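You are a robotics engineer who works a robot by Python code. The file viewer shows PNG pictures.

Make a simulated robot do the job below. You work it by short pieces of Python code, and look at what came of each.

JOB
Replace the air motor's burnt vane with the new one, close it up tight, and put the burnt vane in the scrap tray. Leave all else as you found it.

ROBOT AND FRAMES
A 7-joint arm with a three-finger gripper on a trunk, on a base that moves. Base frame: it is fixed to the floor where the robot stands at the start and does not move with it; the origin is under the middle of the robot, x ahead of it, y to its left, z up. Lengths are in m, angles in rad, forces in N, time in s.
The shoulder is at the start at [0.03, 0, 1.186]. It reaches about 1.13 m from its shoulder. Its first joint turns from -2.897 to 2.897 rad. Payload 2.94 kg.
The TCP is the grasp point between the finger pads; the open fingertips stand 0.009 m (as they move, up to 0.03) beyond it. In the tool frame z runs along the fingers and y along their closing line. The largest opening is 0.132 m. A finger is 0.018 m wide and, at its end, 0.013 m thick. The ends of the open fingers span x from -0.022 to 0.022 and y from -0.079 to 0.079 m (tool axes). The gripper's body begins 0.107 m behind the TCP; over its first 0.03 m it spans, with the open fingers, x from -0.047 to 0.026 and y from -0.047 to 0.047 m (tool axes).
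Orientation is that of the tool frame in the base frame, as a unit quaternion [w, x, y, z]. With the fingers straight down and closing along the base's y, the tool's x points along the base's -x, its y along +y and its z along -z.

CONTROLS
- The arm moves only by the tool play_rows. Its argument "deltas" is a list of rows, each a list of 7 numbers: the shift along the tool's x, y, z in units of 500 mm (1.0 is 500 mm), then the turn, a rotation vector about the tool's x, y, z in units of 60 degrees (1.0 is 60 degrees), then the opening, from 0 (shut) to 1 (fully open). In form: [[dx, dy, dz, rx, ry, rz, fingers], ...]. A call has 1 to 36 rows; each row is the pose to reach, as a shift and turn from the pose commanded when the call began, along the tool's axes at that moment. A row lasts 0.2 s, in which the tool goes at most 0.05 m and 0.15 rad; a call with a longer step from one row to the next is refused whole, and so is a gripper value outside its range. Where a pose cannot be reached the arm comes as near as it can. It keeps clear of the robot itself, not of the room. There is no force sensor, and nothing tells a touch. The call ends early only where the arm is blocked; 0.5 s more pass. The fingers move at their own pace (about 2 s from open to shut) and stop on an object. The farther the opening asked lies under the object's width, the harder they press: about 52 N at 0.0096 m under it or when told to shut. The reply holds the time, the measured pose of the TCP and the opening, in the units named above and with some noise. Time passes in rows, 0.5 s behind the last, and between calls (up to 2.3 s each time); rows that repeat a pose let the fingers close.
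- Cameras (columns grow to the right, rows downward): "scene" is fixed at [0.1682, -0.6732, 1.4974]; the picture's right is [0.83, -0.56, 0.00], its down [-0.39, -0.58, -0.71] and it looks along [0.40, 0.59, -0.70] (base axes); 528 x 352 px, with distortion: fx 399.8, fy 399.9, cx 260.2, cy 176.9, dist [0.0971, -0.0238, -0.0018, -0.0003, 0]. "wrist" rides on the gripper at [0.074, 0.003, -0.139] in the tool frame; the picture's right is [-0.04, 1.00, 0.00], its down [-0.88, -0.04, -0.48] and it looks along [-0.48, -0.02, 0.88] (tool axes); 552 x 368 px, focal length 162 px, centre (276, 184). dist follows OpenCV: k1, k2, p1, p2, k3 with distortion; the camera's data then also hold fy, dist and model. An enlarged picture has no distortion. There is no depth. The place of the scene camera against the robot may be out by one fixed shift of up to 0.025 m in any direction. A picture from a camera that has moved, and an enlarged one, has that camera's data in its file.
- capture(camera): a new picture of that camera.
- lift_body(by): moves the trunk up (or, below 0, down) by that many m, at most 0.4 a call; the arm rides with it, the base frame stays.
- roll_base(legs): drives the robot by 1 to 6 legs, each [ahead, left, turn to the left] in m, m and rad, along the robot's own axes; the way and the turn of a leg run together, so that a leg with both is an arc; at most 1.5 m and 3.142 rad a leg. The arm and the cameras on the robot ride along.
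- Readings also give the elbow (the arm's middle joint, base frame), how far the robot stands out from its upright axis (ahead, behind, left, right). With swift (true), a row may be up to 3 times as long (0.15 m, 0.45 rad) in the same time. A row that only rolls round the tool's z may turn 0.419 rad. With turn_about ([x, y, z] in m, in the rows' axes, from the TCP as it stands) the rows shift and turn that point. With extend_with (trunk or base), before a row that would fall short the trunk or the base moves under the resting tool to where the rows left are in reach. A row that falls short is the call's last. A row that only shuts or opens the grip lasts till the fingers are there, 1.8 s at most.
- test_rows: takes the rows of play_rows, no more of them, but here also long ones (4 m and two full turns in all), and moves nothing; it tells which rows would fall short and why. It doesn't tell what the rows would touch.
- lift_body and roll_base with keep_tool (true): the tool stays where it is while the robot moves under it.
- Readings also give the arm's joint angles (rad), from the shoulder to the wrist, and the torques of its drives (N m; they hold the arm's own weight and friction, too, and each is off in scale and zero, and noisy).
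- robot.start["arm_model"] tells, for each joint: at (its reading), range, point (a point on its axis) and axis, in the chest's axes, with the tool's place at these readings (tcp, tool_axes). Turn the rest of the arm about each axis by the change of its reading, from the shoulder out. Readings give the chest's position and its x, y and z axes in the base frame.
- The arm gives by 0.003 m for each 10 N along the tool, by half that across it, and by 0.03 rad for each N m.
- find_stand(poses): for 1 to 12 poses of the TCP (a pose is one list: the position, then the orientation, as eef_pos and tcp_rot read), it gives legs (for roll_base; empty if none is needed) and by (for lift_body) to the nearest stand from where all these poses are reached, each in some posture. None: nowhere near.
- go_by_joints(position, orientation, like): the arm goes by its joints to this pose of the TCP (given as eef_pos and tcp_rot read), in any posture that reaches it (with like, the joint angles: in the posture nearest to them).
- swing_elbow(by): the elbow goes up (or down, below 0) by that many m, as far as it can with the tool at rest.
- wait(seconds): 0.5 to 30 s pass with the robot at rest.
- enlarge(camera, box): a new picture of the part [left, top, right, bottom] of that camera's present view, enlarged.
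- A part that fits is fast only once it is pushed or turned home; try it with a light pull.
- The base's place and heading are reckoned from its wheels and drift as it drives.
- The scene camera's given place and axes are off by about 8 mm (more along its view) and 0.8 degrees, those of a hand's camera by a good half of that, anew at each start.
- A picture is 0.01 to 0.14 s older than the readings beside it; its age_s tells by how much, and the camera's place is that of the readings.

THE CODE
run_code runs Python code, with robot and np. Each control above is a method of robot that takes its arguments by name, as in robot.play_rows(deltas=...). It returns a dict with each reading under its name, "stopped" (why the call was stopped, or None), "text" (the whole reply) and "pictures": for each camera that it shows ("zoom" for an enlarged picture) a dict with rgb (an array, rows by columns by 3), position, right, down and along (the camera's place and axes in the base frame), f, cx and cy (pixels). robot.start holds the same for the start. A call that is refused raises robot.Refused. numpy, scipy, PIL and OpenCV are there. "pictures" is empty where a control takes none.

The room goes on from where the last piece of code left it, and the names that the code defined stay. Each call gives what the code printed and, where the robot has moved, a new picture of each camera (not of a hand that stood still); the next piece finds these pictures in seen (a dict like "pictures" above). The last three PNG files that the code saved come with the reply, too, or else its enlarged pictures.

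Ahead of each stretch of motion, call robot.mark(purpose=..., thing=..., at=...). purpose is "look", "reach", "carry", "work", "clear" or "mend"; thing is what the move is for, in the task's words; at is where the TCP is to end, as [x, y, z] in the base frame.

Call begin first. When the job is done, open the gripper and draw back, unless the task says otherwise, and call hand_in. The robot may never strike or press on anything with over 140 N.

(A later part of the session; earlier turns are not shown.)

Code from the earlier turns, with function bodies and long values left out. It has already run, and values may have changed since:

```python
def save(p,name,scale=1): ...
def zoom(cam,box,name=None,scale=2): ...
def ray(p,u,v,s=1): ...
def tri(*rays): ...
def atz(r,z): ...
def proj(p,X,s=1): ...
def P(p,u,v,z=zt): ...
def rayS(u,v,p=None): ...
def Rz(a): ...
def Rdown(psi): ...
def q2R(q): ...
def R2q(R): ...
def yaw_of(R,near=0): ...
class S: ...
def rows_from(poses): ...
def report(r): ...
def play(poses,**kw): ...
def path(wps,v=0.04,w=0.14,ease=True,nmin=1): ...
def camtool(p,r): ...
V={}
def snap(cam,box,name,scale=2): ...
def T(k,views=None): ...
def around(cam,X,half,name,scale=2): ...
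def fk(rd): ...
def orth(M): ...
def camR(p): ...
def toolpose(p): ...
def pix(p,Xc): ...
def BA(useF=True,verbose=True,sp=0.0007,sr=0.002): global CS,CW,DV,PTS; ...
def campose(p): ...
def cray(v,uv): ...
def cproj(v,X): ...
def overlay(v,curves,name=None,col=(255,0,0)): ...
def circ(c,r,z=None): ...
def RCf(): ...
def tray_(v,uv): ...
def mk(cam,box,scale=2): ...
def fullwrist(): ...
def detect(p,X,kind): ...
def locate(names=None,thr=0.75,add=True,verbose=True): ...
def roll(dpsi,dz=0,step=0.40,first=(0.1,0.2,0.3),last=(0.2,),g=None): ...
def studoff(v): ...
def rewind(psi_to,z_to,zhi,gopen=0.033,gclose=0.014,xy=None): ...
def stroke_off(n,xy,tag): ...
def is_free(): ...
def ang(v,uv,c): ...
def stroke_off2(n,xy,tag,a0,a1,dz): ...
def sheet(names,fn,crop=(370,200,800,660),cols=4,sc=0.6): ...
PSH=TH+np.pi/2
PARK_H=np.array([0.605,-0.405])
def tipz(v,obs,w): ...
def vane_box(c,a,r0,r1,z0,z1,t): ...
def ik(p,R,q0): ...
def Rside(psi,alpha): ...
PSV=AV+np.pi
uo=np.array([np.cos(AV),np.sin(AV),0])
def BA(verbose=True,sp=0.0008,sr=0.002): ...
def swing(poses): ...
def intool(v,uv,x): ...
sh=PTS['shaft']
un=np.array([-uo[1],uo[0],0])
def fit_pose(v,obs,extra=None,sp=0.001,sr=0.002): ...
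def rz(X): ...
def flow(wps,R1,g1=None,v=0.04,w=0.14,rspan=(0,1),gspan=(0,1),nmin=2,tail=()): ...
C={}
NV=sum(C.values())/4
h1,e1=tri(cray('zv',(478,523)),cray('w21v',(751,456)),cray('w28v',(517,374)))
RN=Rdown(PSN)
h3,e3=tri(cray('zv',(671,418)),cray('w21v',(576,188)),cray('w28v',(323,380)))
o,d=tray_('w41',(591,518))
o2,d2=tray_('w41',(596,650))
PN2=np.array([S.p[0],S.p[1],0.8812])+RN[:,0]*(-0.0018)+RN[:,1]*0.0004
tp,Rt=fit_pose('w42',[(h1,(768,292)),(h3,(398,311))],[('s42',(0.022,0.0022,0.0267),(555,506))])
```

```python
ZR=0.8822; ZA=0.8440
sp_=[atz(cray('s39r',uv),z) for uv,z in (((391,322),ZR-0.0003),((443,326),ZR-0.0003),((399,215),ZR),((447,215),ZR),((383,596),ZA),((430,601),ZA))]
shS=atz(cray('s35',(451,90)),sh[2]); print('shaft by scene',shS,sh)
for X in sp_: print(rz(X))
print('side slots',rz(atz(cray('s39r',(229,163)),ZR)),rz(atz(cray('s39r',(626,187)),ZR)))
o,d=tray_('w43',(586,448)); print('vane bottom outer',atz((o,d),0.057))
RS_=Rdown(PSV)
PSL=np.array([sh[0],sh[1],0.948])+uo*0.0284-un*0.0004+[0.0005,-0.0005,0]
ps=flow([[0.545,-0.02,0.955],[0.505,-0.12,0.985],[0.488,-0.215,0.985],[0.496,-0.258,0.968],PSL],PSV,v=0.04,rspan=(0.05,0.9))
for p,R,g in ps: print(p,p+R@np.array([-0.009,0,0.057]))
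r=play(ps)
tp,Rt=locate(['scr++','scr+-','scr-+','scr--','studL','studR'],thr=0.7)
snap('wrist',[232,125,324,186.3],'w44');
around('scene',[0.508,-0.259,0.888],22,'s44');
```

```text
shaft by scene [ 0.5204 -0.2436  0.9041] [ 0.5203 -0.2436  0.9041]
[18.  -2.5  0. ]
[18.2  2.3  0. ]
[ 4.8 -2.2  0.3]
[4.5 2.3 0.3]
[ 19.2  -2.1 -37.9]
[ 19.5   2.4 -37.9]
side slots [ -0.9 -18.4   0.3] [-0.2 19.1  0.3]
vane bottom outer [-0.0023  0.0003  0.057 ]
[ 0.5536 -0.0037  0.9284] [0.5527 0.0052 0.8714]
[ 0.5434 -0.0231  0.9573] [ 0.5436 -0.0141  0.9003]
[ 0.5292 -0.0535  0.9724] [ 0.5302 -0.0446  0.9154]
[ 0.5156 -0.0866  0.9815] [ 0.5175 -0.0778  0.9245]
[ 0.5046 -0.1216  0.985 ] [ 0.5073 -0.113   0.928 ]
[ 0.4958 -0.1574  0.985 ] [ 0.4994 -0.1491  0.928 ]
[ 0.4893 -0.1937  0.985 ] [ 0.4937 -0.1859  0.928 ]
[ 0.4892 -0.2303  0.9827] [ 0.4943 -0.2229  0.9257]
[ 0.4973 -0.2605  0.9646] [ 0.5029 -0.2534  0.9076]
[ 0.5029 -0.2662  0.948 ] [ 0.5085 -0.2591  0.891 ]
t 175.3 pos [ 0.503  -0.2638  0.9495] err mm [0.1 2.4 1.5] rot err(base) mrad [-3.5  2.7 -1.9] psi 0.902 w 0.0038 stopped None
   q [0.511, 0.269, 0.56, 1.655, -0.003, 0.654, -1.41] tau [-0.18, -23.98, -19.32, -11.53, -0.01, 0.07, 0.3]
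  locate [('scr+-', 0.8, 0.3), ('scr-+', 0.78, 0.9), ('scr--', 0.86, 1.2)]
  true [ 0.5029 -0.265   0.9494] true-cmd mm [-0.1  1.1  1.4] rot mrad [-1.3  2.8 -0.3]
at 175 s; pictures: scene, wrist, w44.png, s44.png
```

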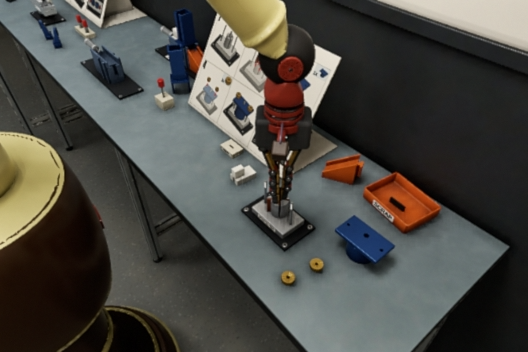

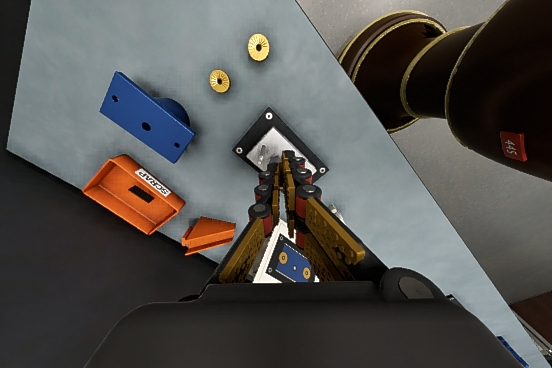

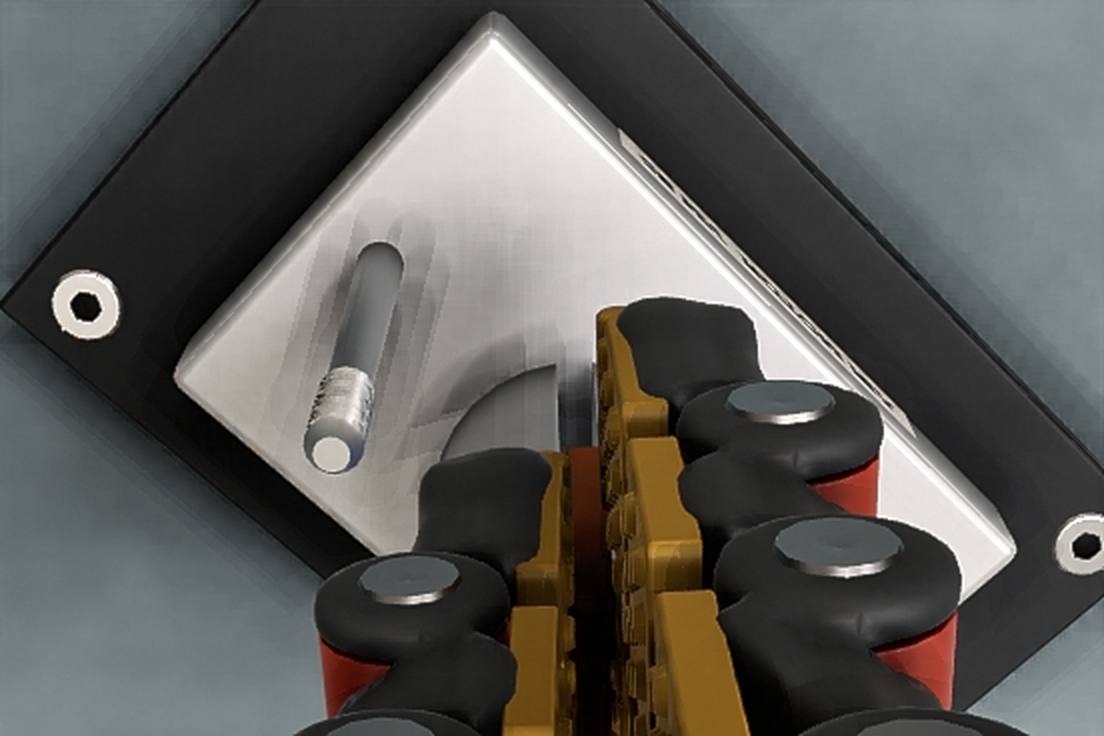

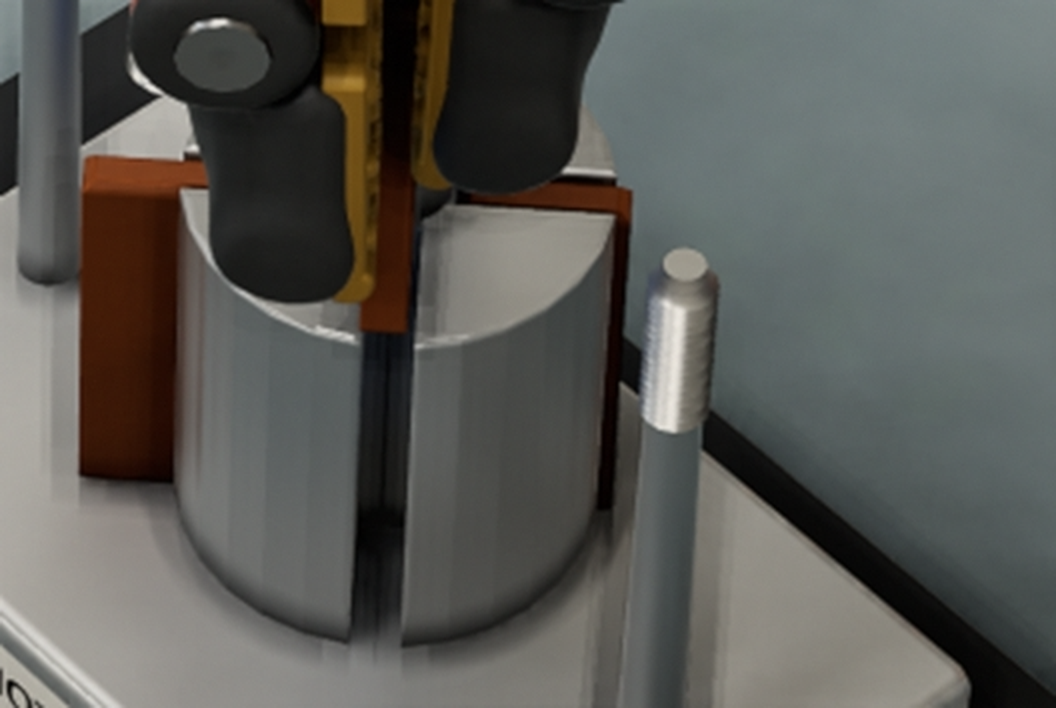

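```python
PSL2=PSL+uo*0.0012+un*0.0005+[0,0,-0.008]
r=play([(PSL2+[0,0,0.003],RS_,0.0),(PSL2,RS_,0.0)])
tp,Rt=locate(['scr++','scr+-','scr-+','scr--','studL','studR'],thr=0.7)
print('vane bottom outer',rz(tp+Rt@np.array([-0.002,0.0003,0.057])),'finger inner',rz(tp+Rt@np.array([-0.022,0.002,0.0267])))
snap('wrist',[232,125,324,186.3],'w45');
around('scene',[0.508,-0.259,0.888],22,'s45');
```

```text
t 176.3 pos [ 0.504  -0.2666  0.9396] err mm [ 1.4  0.8 -0.4] rot err(base) mrad [-3.6 -1.7 -0.1] psi 0.902 w 0.0038 stopped None
   q [0.513, 0.278, 0.569, 1.653, -0.003, 0.634, -1.414] tau [0.38, -23.83, -20.31, -11.75, -0.01, 0.16, 0.2]
  locate [('scr+-', 0.8, 0.7), ('scr-+', 0.77, 0.9), ('scr--', 0.85, 1.1)]
  true [ 0.5026 -0.2665  0.9412] true-cmd mm [0.  0.9 1.2] rot mrad [-2.4 -1.1  0.8]
vane bottom outer [27.   0.1  2.3] finger inner [ 7.  -1.7 32.6]
at 176 s; pictures: scene, wrist, w45.png, s45.png
```

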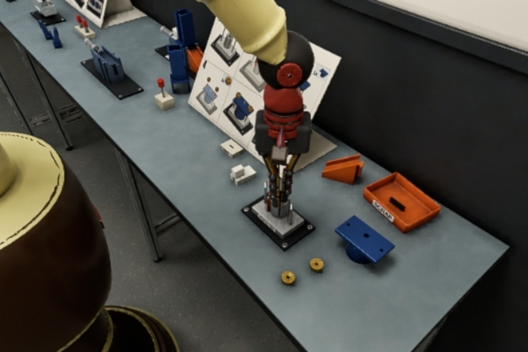

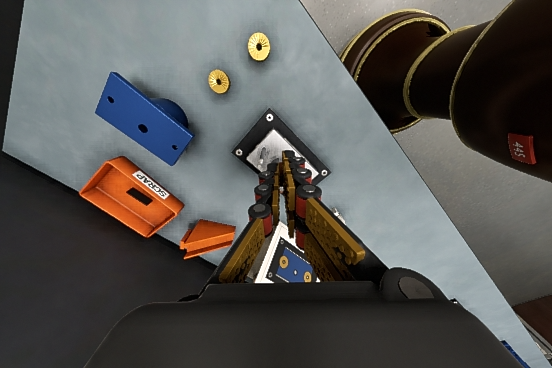

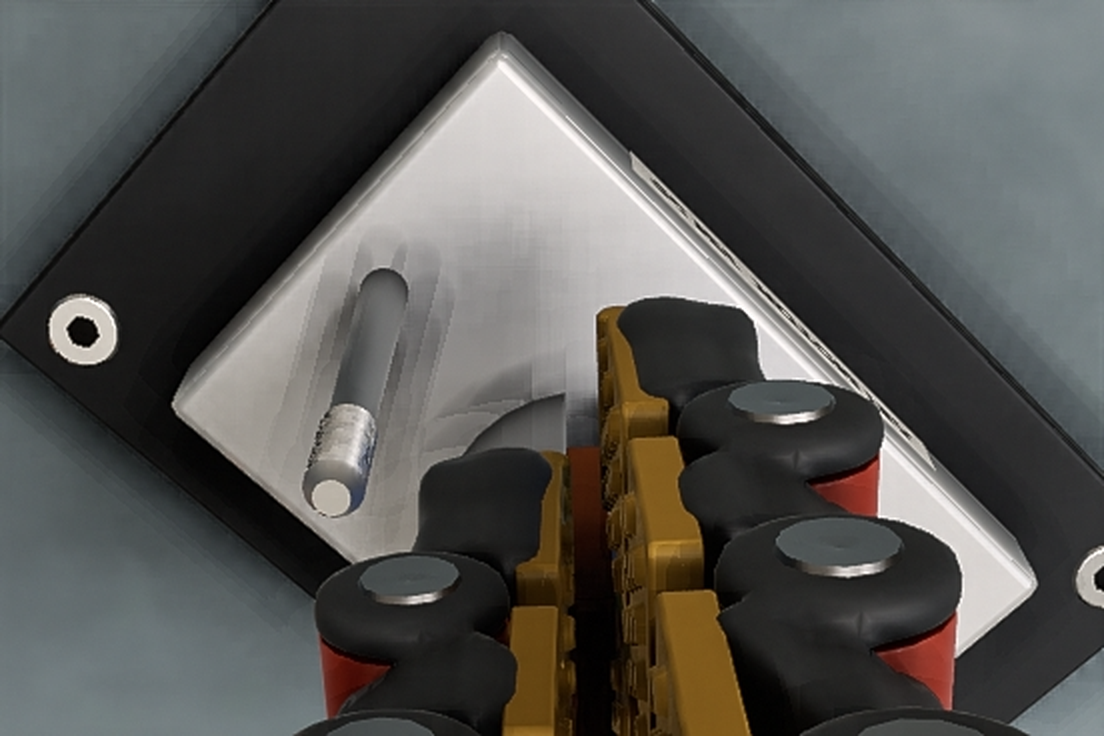

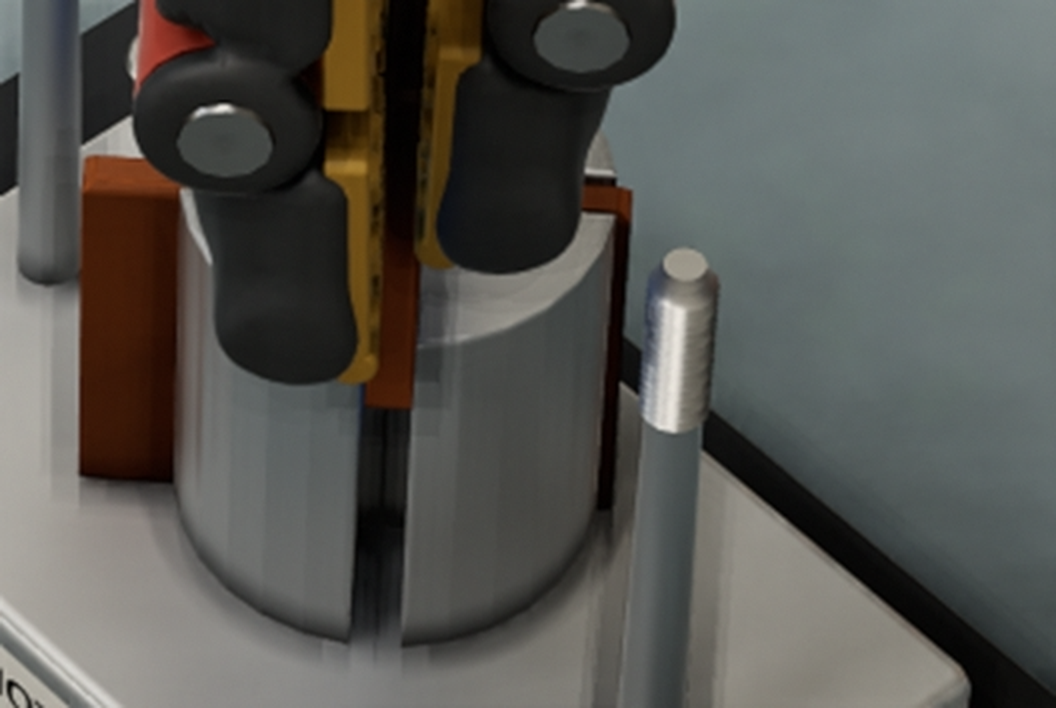

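```python
PSL3=PSL2-un*0.0002
robot.mark(purpose='carry',thing='new vane down into its slot',at=[*PSL3[:2],0.911])
r=play([(PSL3+[0,0,-h],RS_,0.0) for h in (0.002,0.004,0.0065)])
tp,Rt=locate(['scr++','scr+-','scr-+','scr--','studL','studR'],thr=0.7)
print('vane bottom outer',rz(tp+Rt@np.array([-0.002,0.0003,0.057])),'finger inner',rz(tp+Rt@np.array([-0.022,0.002,0.0267])))
snap('wrist',[232,125,324,186.3],'w46');
around('scene',[0.508,-0.259,0.888],22,'s46');
```

```text
t 177.2 pos [ 0.5026 -0.2665  0.9348] err mm [0.2 0.8 1.3] rot err(base) mrad [-1.8 -0.9  2.6] psi 0.902 w 0.0038 stopped None
   q [0.515, 0.288, 0.574, 1.649, -0.002, 0.625, -1.417] tau [0.96, -24.69, -20.11, -12.88, 0.01, -0.41, 0.23]
  locate [('scr+-', 0.79, 0.4), ('scr-+', 0.76, 0.6), ('scr--', 0.85, 0.9)]
  true [ 0.5023 -0.2668  0.9347] true-cmd mm [-0.1  0.5  1.2] rot mrad [-1.   0.7  1.4]
vane bottom outer [27.4 -0.1 -4.2] finger inner [ 7.4 -1.8 26.1]
at 177 s; pictures: scene, wrist, w46.png, s46.png
```

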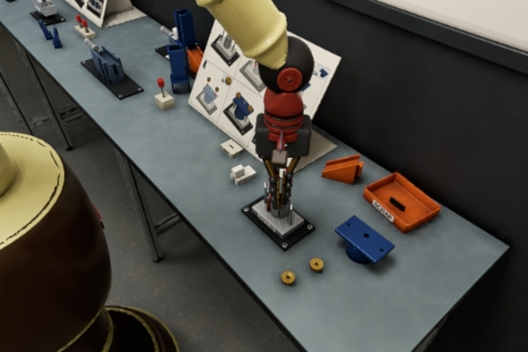

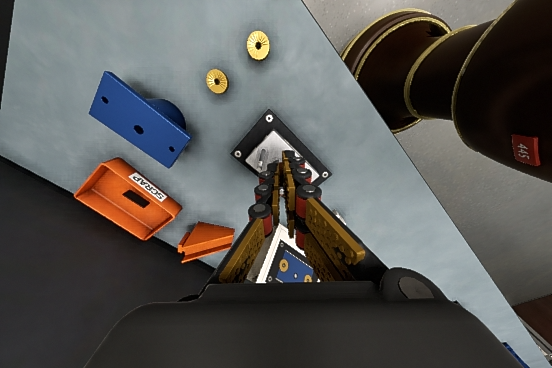

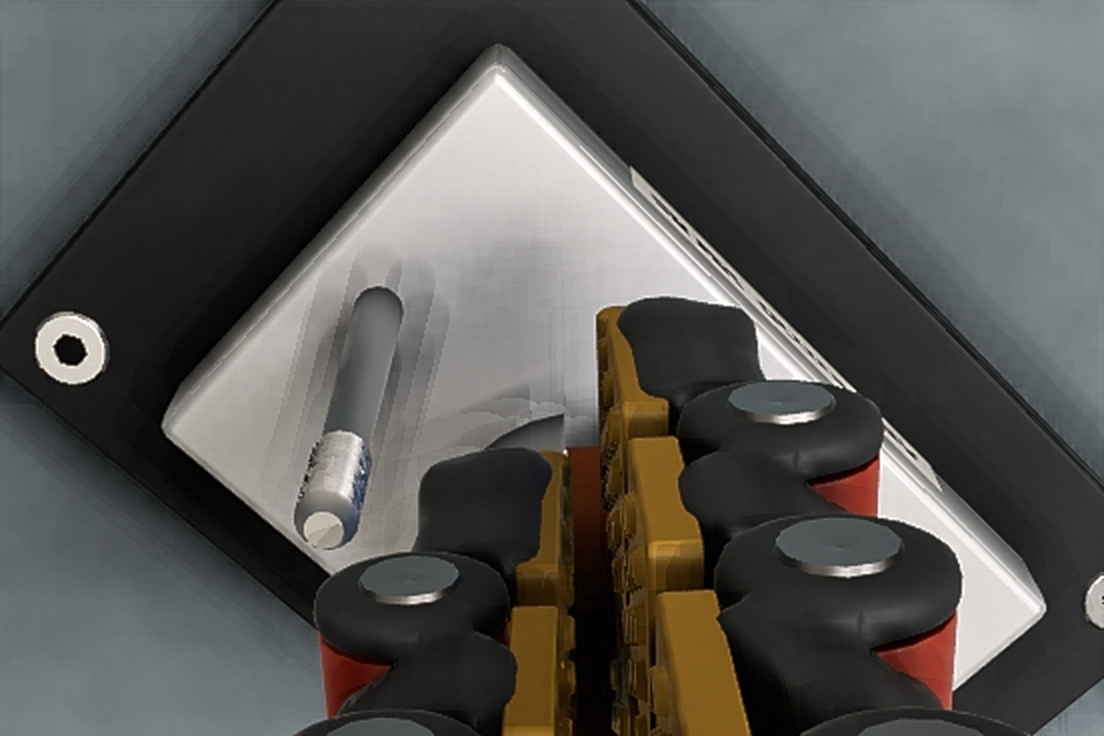

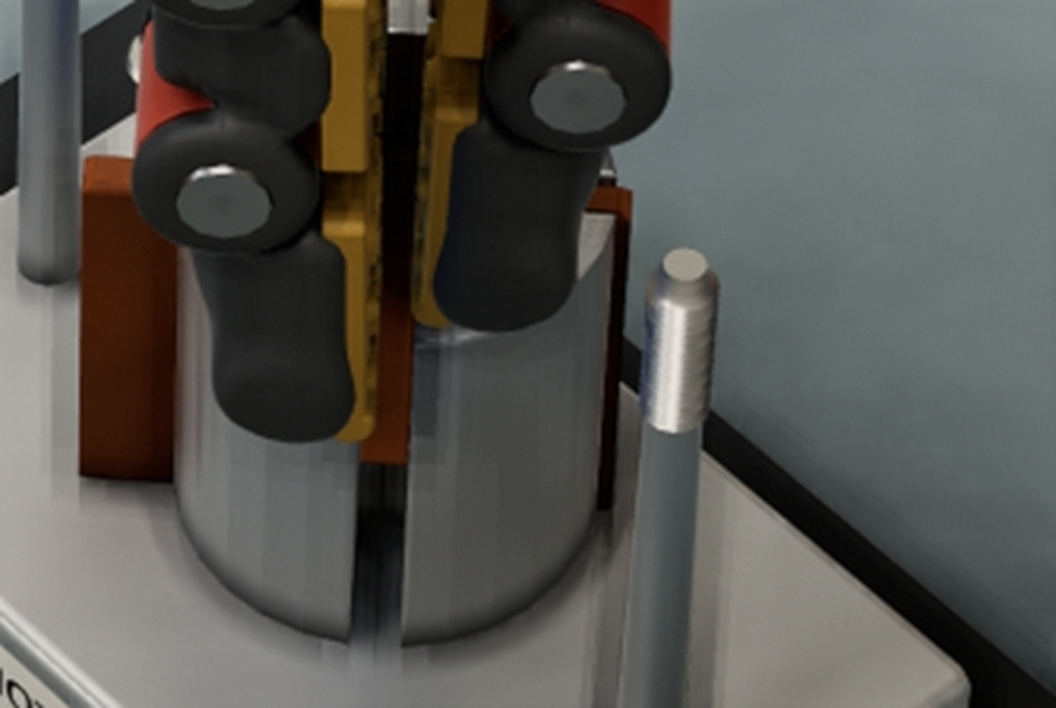

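```python
p0=S.p.copy()
PSL4=p0-uo*0.0009+[0,0,-0.0235]
r=play([(p0+(PSL4-p0)*f,RS_,0.0) for f in (0.12,0.32,0.54,0.76,0.92,1.0)])
tp,Rt=locate(['scr++','scr+-','scr-+','scr--'],thr=0.7)
print('vane bottom outer',rz(tp+Rt@np.array([-0.002,0.0003,0.057])),'finger inner',rz(tp+Rt@np.array([-0.022,0.002,0.0267])))
snap('wrist',[232,135,324,196.3],'w47');
around('scene',[0.508,-0.259,0.877],24,'s47');
```

```text
t 178.6 pos [ 0.5021 -0.2664  0.9119] err mm [-0.9  0.2  1.9] rot err(base) mrad [-1.8 -0.9  2.6] psi 0.902 w 0.0038 stopped None
   q [0.515, 0.321, 0.593, 1.637, -0.002, 0.585, -1.417] tau [0.64, -24.36, -19.83, -12.2, -0.02, -0.34, 0.28]
  locate [('scr+-', 0.78, 0.7), ('scr-+', 0.73, 0.4), ('scr--', 0.83, 0.9)]
  true [ 0.5024 -0.2667  0.9112] true-cmd mm [-0.6 -0.1  1.2] rot mrad [ 0.  -0.1  1.5]
vane bottom outer [ 27.2  -0.1 -27.7] finger inner [ 7.2 -1.8  2.6]
at 179 s; pictures: scene, wrist, w47.png, s47.png
```

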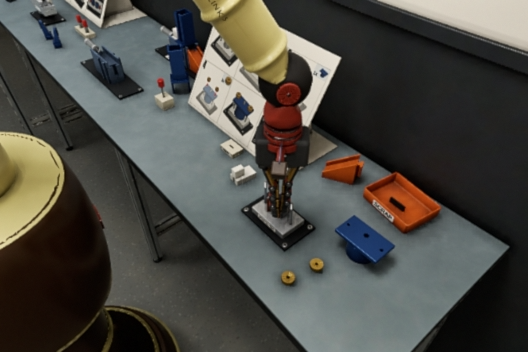

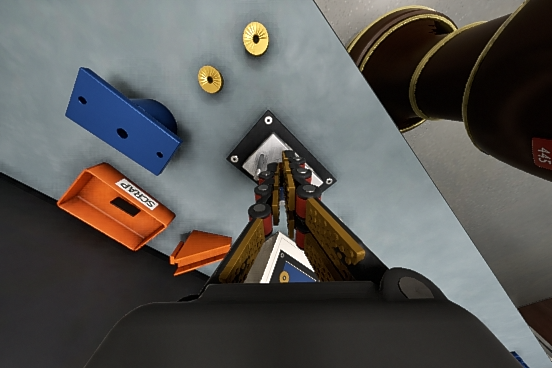

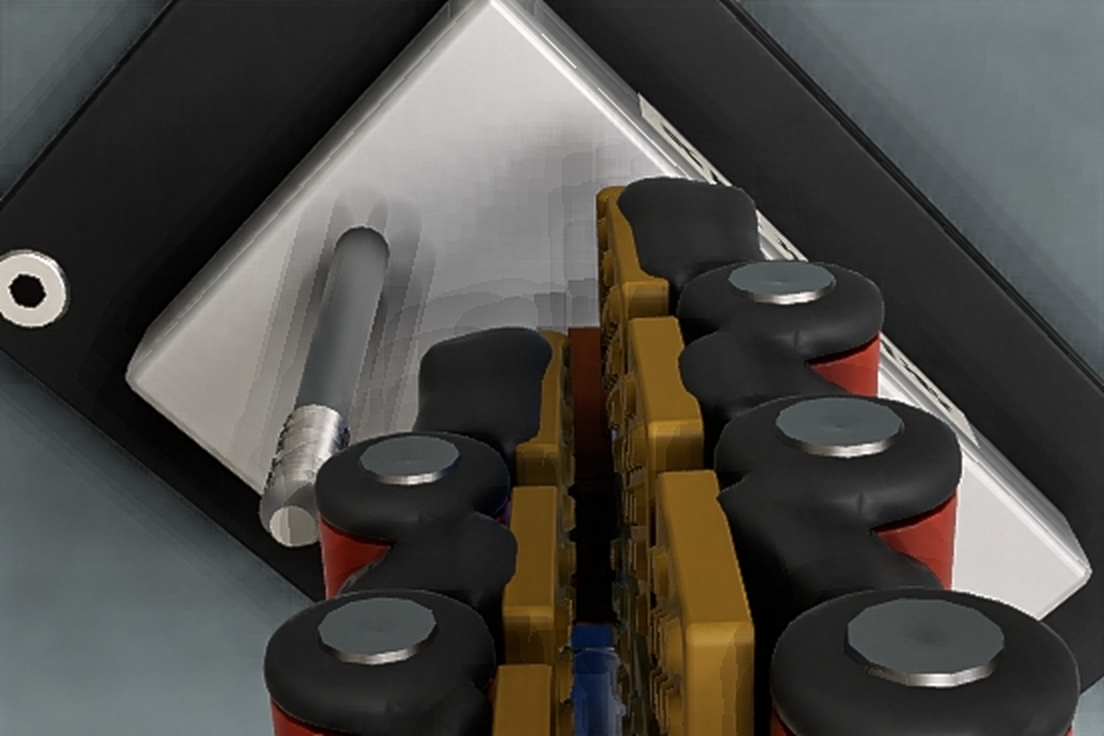

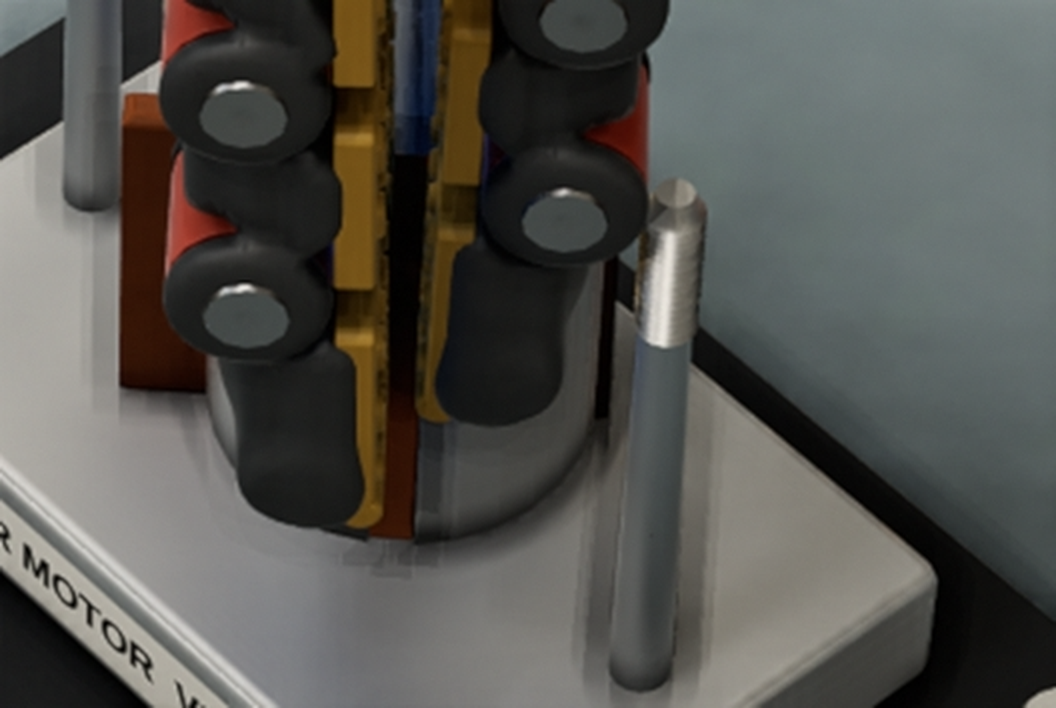

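```python
p0=S.p-uo*0.0007+[0,0,-0.0005]
robot.mark(purpose='clear',thing='new vane in its slot',at=list(p0+[0,0,0.04]))
r=play([(p0,RS_,0.0),(p0,RS_,0.0072),(p0+[0,0,0.005],RS_,0.0072),(p0+[0,0,0.018],RS_,0.0072),(p0+[0,0,0.038]+uo*0.002,RS_,0.0072)])
snap('wrist',[232,125,324,186.3],'w48');
around('scene',[0.512,-0.254,0.872],24,'s48');
```

```text
t 180.8 pos [ 0.5004 -0.2682  0.9501] err mm [-1.8 -0.6  2.6] rot err(base) mrad [-0.9  1.8 -0.1] psi 0.902 w 0.0083 stopped None
   q [0.518, 0.265, 0.564, 1.656, 0.0, 0.651, -1.421] tau [0.85, -24.51, -19.62, -11.46, -0.12, 0.14, 0.18]
at 181 s; pictures: scene, wrist, w48.png, s48.png
```

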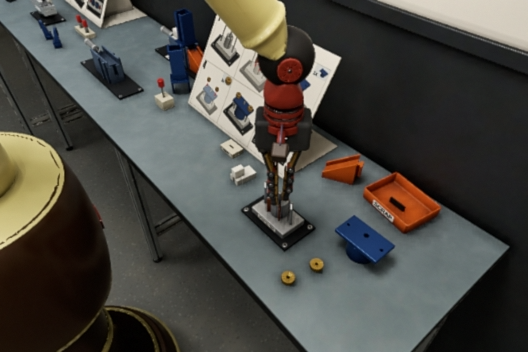

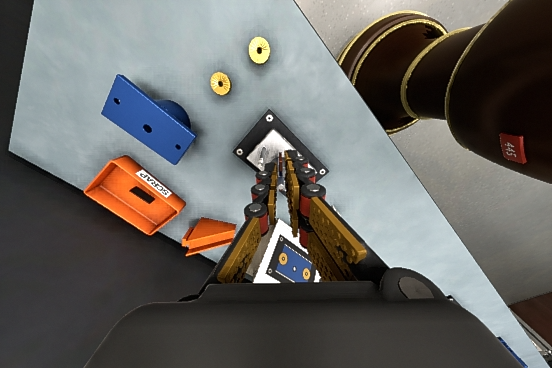

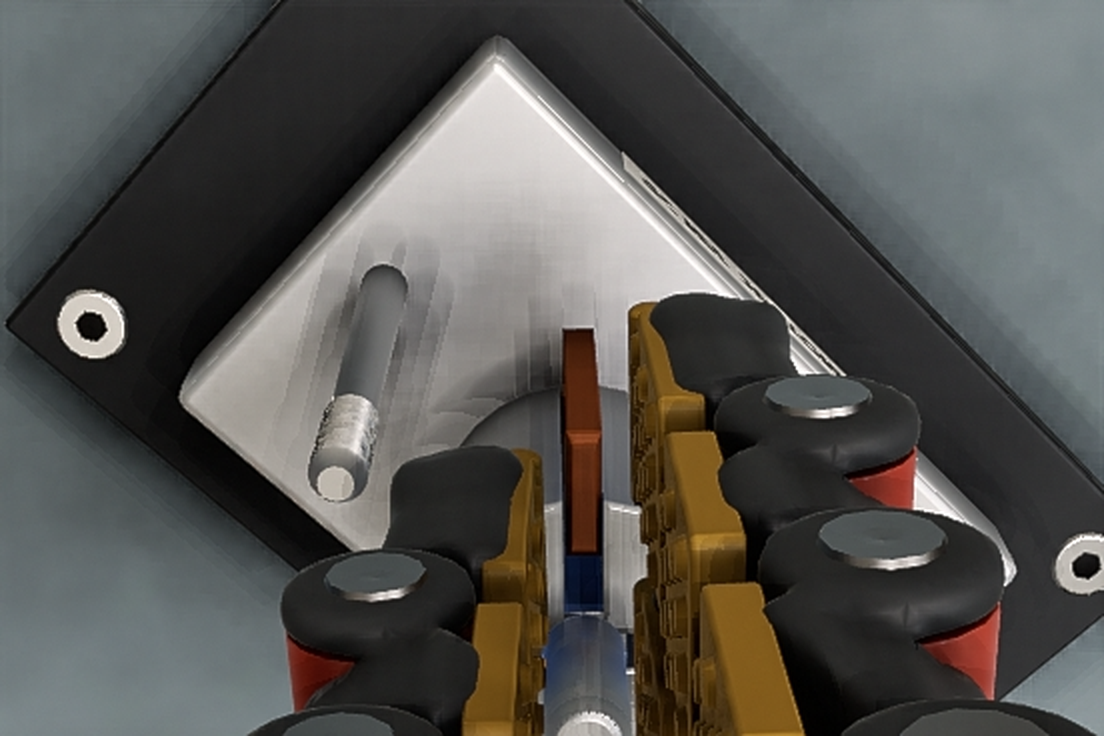

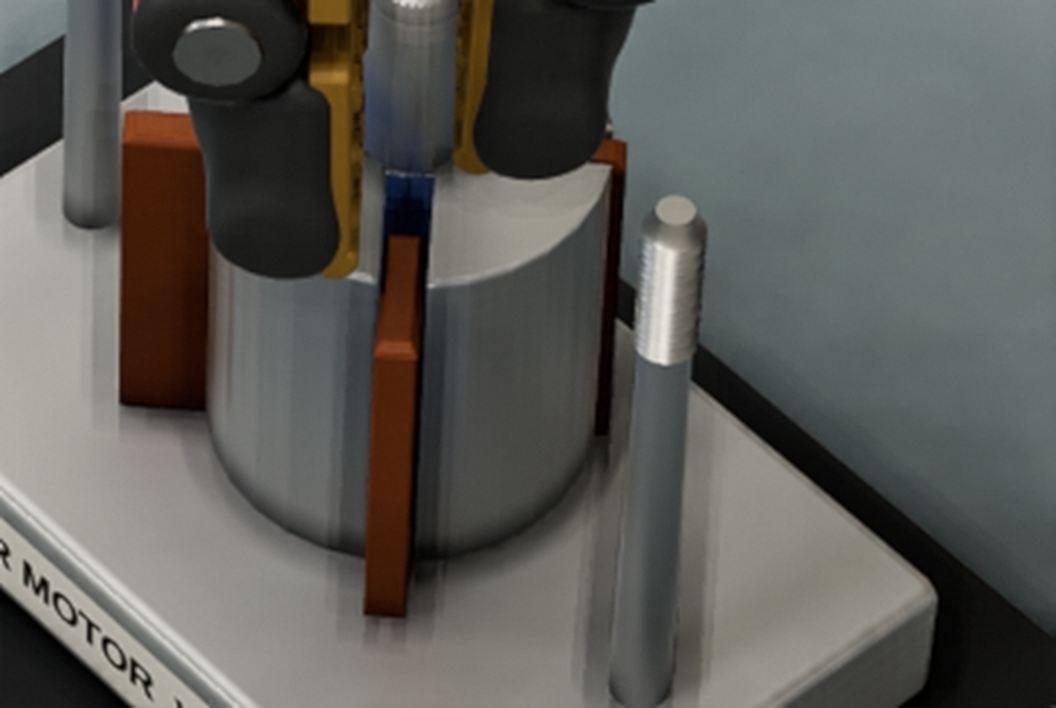

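```python
tp,Rt=locate(['scr++','scr+-','scr-+','scr--','studR'],thr=0.7)
for n,a,b in (('bottom',(578,329),(385,616)),('top outer',(583,430),(395,351)),('top inner',(585,551),(404,237))):
    X,e=tri(cray('w48',a),cray('s48',b)); print(n,rz(X),e)
print('scene only: new',rz(atz(cray('s48',(385,616)),ZA)),'old',rz(atz(cray('s32',(389,690)),ZA)))
print('scene only top: new',rz(atz(cray('s48',(395,351)),0.8819)),'old',rz(atz(cray('s32',(402,398)),0.8819)))
around('wrist',[*PARK_H,0.868],50,'w48h'); around('scene',[*PARK_H,0.86],40,'s48h');
```

```text
locate [('scr+-', 0.79, 0.6), ('scr-+', 0.77, 0.5), ('scr--', 0.84, 0.9)]
  true [ 0.5011 -0.2677  0.9496] true-cmd mm [-1.1 -0.1  2.1] rot mrad [-0.3  1.2  1.9]
bottom [ 26.2  -0.4 -38.3] [0.0, 0.0]
top outer [26.8 -0.5  0.4] [0.0001, 0.0001]
top inner [11.9 -0.2 -0.4] [0.0, 0.0]
scene only: new [ 26.5  -0.4 -37.9] old [ 27.4  -0.2 -37.9]
scene only top: new [26.4 -0.6  0. ] old [27.  -0.3  0. ]
at 181 s; pictures: w48h.png, s48h.png
```

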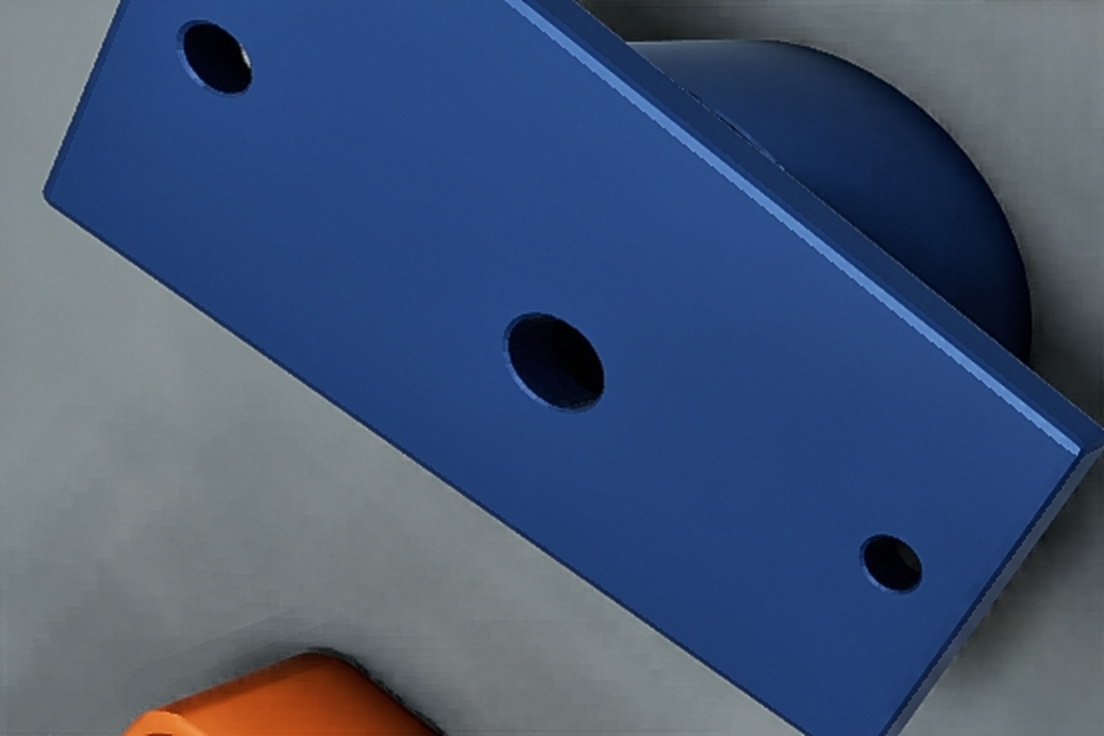

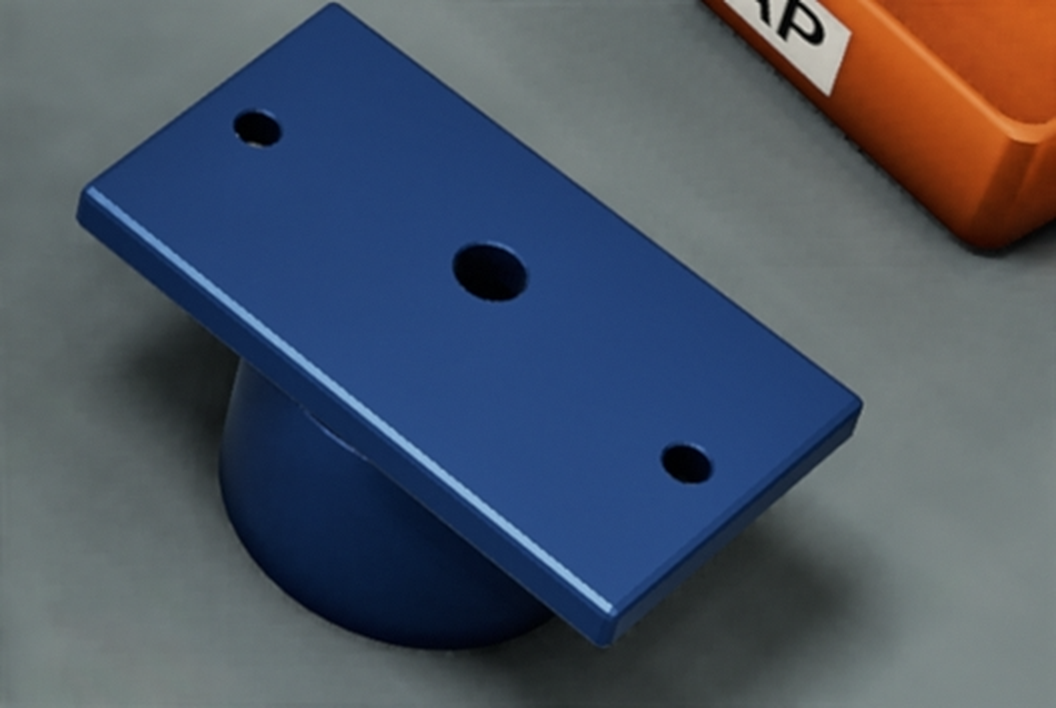

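```python
hR,e1=tri(cray('w48h',(215,57)),cray('s48h',(687,463))); hL,e2=tri(cray('w48h',(891,564)),cray('s48h',(258,128))); hS,e3=tri(cray('w48h',(553,361)),cray('s48h',(491,271)))
print(hR,hL,hS,e1,e2,e3,'centre',(hR+hL)/2,'yaw',np.arctan2(-(hL-hR)[0],(hL-hR)[1]))
PH=np.array([0.6048,-0.4048,0.8812])
robot.mark(purpose='reach',thing='motor housing',at=list(PH))
ps=flow([[0.515,-0.295,0.962],[0.57,-0.37,0.955],PH+[0,0,0.042]],PSH,g1=0.074,v=0.035,gspan=(0,0.6))
r=play(ps)
snap('wrist',[200,105,360,212],'w49');
tp,Rt=toolpose(V['w49'])
```

```text
[ 0.6067 -0.4455  0.8694] [ 0.5993 -0.3662  0.8693] [ 0.6083 -0.4054  0.8696] [0.0001, 0.0001] [0.0, 0.0] [0.0001, 0.0001] centre [ 0.603  -0.4058  0.8693] yaw 0.09288344492641266
t 182.7 pos [ 0.6029 -0.4031  0.9257] err mm [-1.9  1.7  2.5] rot err(base) mrad [0.  0.  0.2] psi 1.667 w 0.0738 stopped None
   q [0.614, 0.658, 0.412, 1.208, 0.002, 0.864, -2.281] tau [-0.49, -33.64, -23.05, -13.71, -0.17, 0.27, 0.32]
at 183 s; pictures: scene, wrist, w49.png
```

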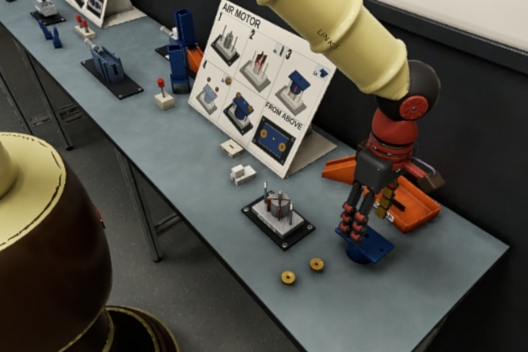

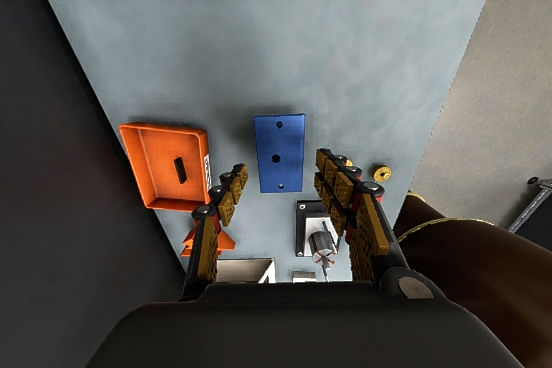

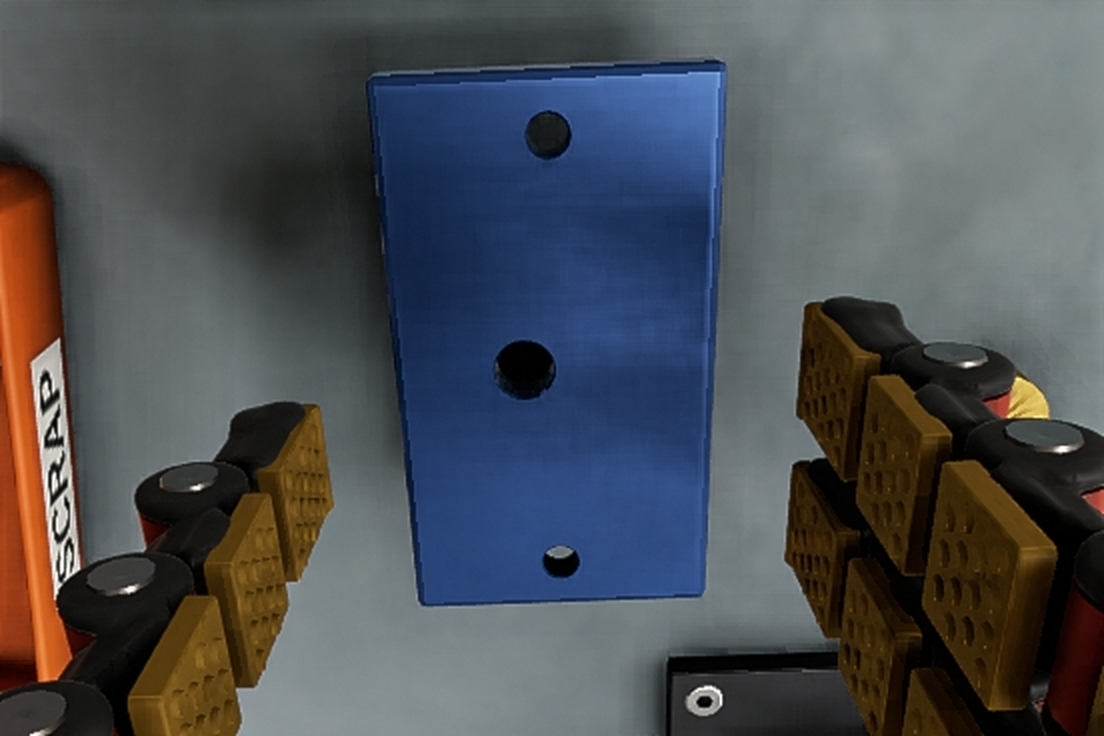

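```python
def holes_in_tool(v,uvs):
    # two stud holes 80 mm apart give the depth; plate taken square to the tool
    rs=[tray_(v,uv) for uv in uvs]
    from scipy.optimize import brentq
    z=brentq(lambda z:np.linalg.norm(atz(rs[0],z)-atz(rs[1],z))-0.0798,-0.05,0.2); Q=[atz(r_,z) for r_ in rs]
    print(v,'R',Q[0],'L',Q[1],'shaft',Q[2],'centre',(Q[0]+Q[1])/2); return Q
Q0=holes_in_tool('w30',[(553,204),(568,700),(524,482)])
Q=holes_in_tool('w49',[(548,134),(561,561),(524,369)])
d=(Q[0]+Q[1])/2-(Q0[0]+Q0[1])/2; print('shift',d)
PH=S.p+S.R@d; print(PH)
ps=[(PH+[0,0,h],Rdown(PSH),g) for h,g in ((0.033,0.072),(0.018,0.070),(0.006,0.068),(0,0.066),(0,0.044))]
r=play(ps)
snap('wrist',[200,105,360,212],'w50');
```

```text
w30 R [0.0407 0.0001 0.0133] L [-0.0391  0.      0.0133] shaft [ 0.0009 -0.0055  0.0133] centre [0.0008 0.     0.0133]
w49 R [0.0433 0.     0.0555] L [-0.0365 -0.0001  0.0555] shaft [ 0.0034 -0.0056  0.0555] centre [ 0.0034 -0.      0.0555]
shift [ 0.0026 -0.0001  0.0422]
[ 0.6051 -0.4073  0.881 ]
t 185.1 pos [ 0.6041 -0.4078  0.8825] err mm [-1.  -0.5  1.5] rot err(base) mrad [ 1.5 -1.3  0.2] psi 1.667 w 0.0578 stopped None
   q [0.62, 0.717, 0.429, 1.18, 0.003, 0.806, -2.288] tau [0.44, -34.18, -22.83, -12.86, 0.04, 0.26, 0.23]
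at 185 s; pictures: scene, wrist, w50.png
```

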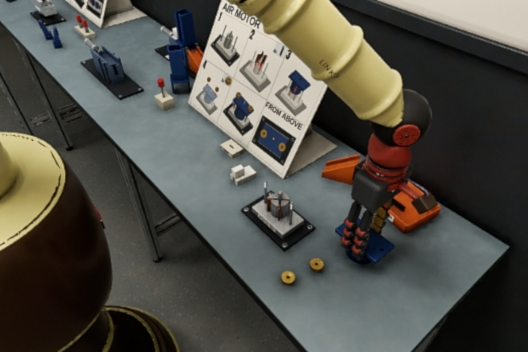

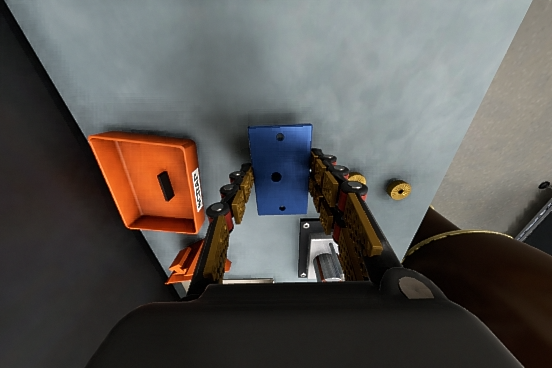

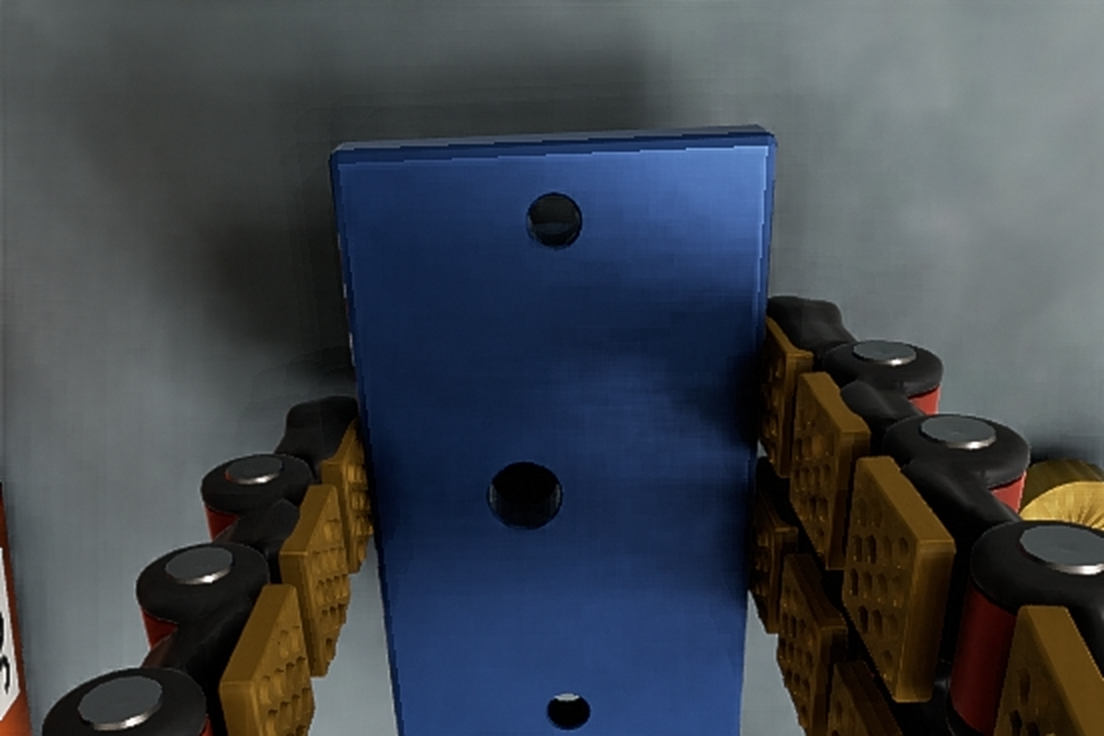

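```python
QH=holes_in_tool('w50',[(554,220),(568,711),(524,495)]); QC=(QH[0]+QH[1])/2
HC=(PTS['studL']+PTS['studR'])[:2]/2; TH=np.arctan2(-(PTS['studL']-PTS['studR'])[0],(PTS['studL']-PTS['studR'])[1]); print(HC,TH,PSH-np.pi/2)
RH=Rdown(PSH)
HX=HC-(RH@QC)[:2]+[0.0005,-0.0005]; print(HX)
robot.mark(purpose='carry',thing='motor housing onto the rotor and studs',at=[*HX,0.906])
ps=flow([[PH[0]-0.001,PH[1]+0.002,0.925],[0.592,-0.385,0.975],[0.555,-0.315,1.0],[HX[0]+0.006,HX[1]-0.012,1.0],[*HX,0.988]],PSH,v=0.032)
ps+=[(np.array([*HX,z]),RH,S.g) for z in (0.976,0.963,0.954,0.950)]
for p,R,g in ps: print(p)
r=play(ps)
def hcheck(tag):
    tp,Rt=locate(['scr++','scr+-','scr-+','scr--'],thr=0.7)
    for n,Qh in (('studR',QH[0]),('studL',QH[1]),('shaft',QH[2])): print('  hole-',n,np.round((tp+Rt@Qh-PTS[n])*1000,1))
    print('  rim centre',np.round((tp+Rt@(QC+[0,0,0.0485])-[*HC,0.8819])*1000,1))
    snap('wrist',[225,80,335,153],'w'+tag); around('scene',[0.513,-0.25,0.885],32,'s'+tag)
hcheck('51')
```

```text
w50 R [0.0388 0.0001 0.013 ] L [-0.041  -0.0001  0.013 ] shaft [-0.0011 -0.0056  0.013 ] centre [-0.0011  0.      0.013 ]
[ 0.5152 -0.2441] 0.09490156066563099 0.09608674543830698
[ 0.5158 -0.2457]
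[ 0.605  -0.4071  0.896 ]
[ 0.6041 -0.4053  0.9258]
[ 0.5995 -0.3977  0.9543]
[ 0.5903 -0.382   0.9776]
[ 0.5778 -0.3582  0.9906]
[ 0.5644 -0.3326  0.9982]
[ 0.5501 -0.3064  1.    ]
[ 0.5349 -0.2807  1.    ]
[ 0.5203 -0.2548  0.999 ]
[ 0.5158 -0.2457  0.988 ]
[ 0.5158 -0.2457  0.976 ]
[ 0.5158 -0.2457  0.963 ]
[ 0.5158 -0.2457  0.954 ]
[ 0.5158 -0.2457  0.95  ]
t 188.4 pos [ 0.5148 -0.2446  0.9515] err mm [-1.   1.1  1.5] rot err(base) mrad [ 1.5 -1.3  0.2] psi 1.667 w 0.0578 stopped None
   q [0.471, 0.258, 0.572, 1.648, 0.003, 0.656, -2.14] tau [0.91, -26.05, -21.12, -12.2, -0.02, 0.1, 0.14]
  locate [('scr+-', 0.82, 0.9), ('scr--', 0.87, 0.8)]
  true [ 0.5155 -0.2451  0.9509] true-cmd mm [-0.3  0.6  0.9] rot mrad [ 0.1 -1.4  1. ]
  hole- studR [ 0.2  0.2 28.6]
  hole- studL [ 0.2  0.1 29.1]
  hole- shaft [ 0.6  0.2 33.8]
  rim centre [0.3 0.1 7.5]
at 188 s; pictures: scene, wrist, w51.png, s51.png
```

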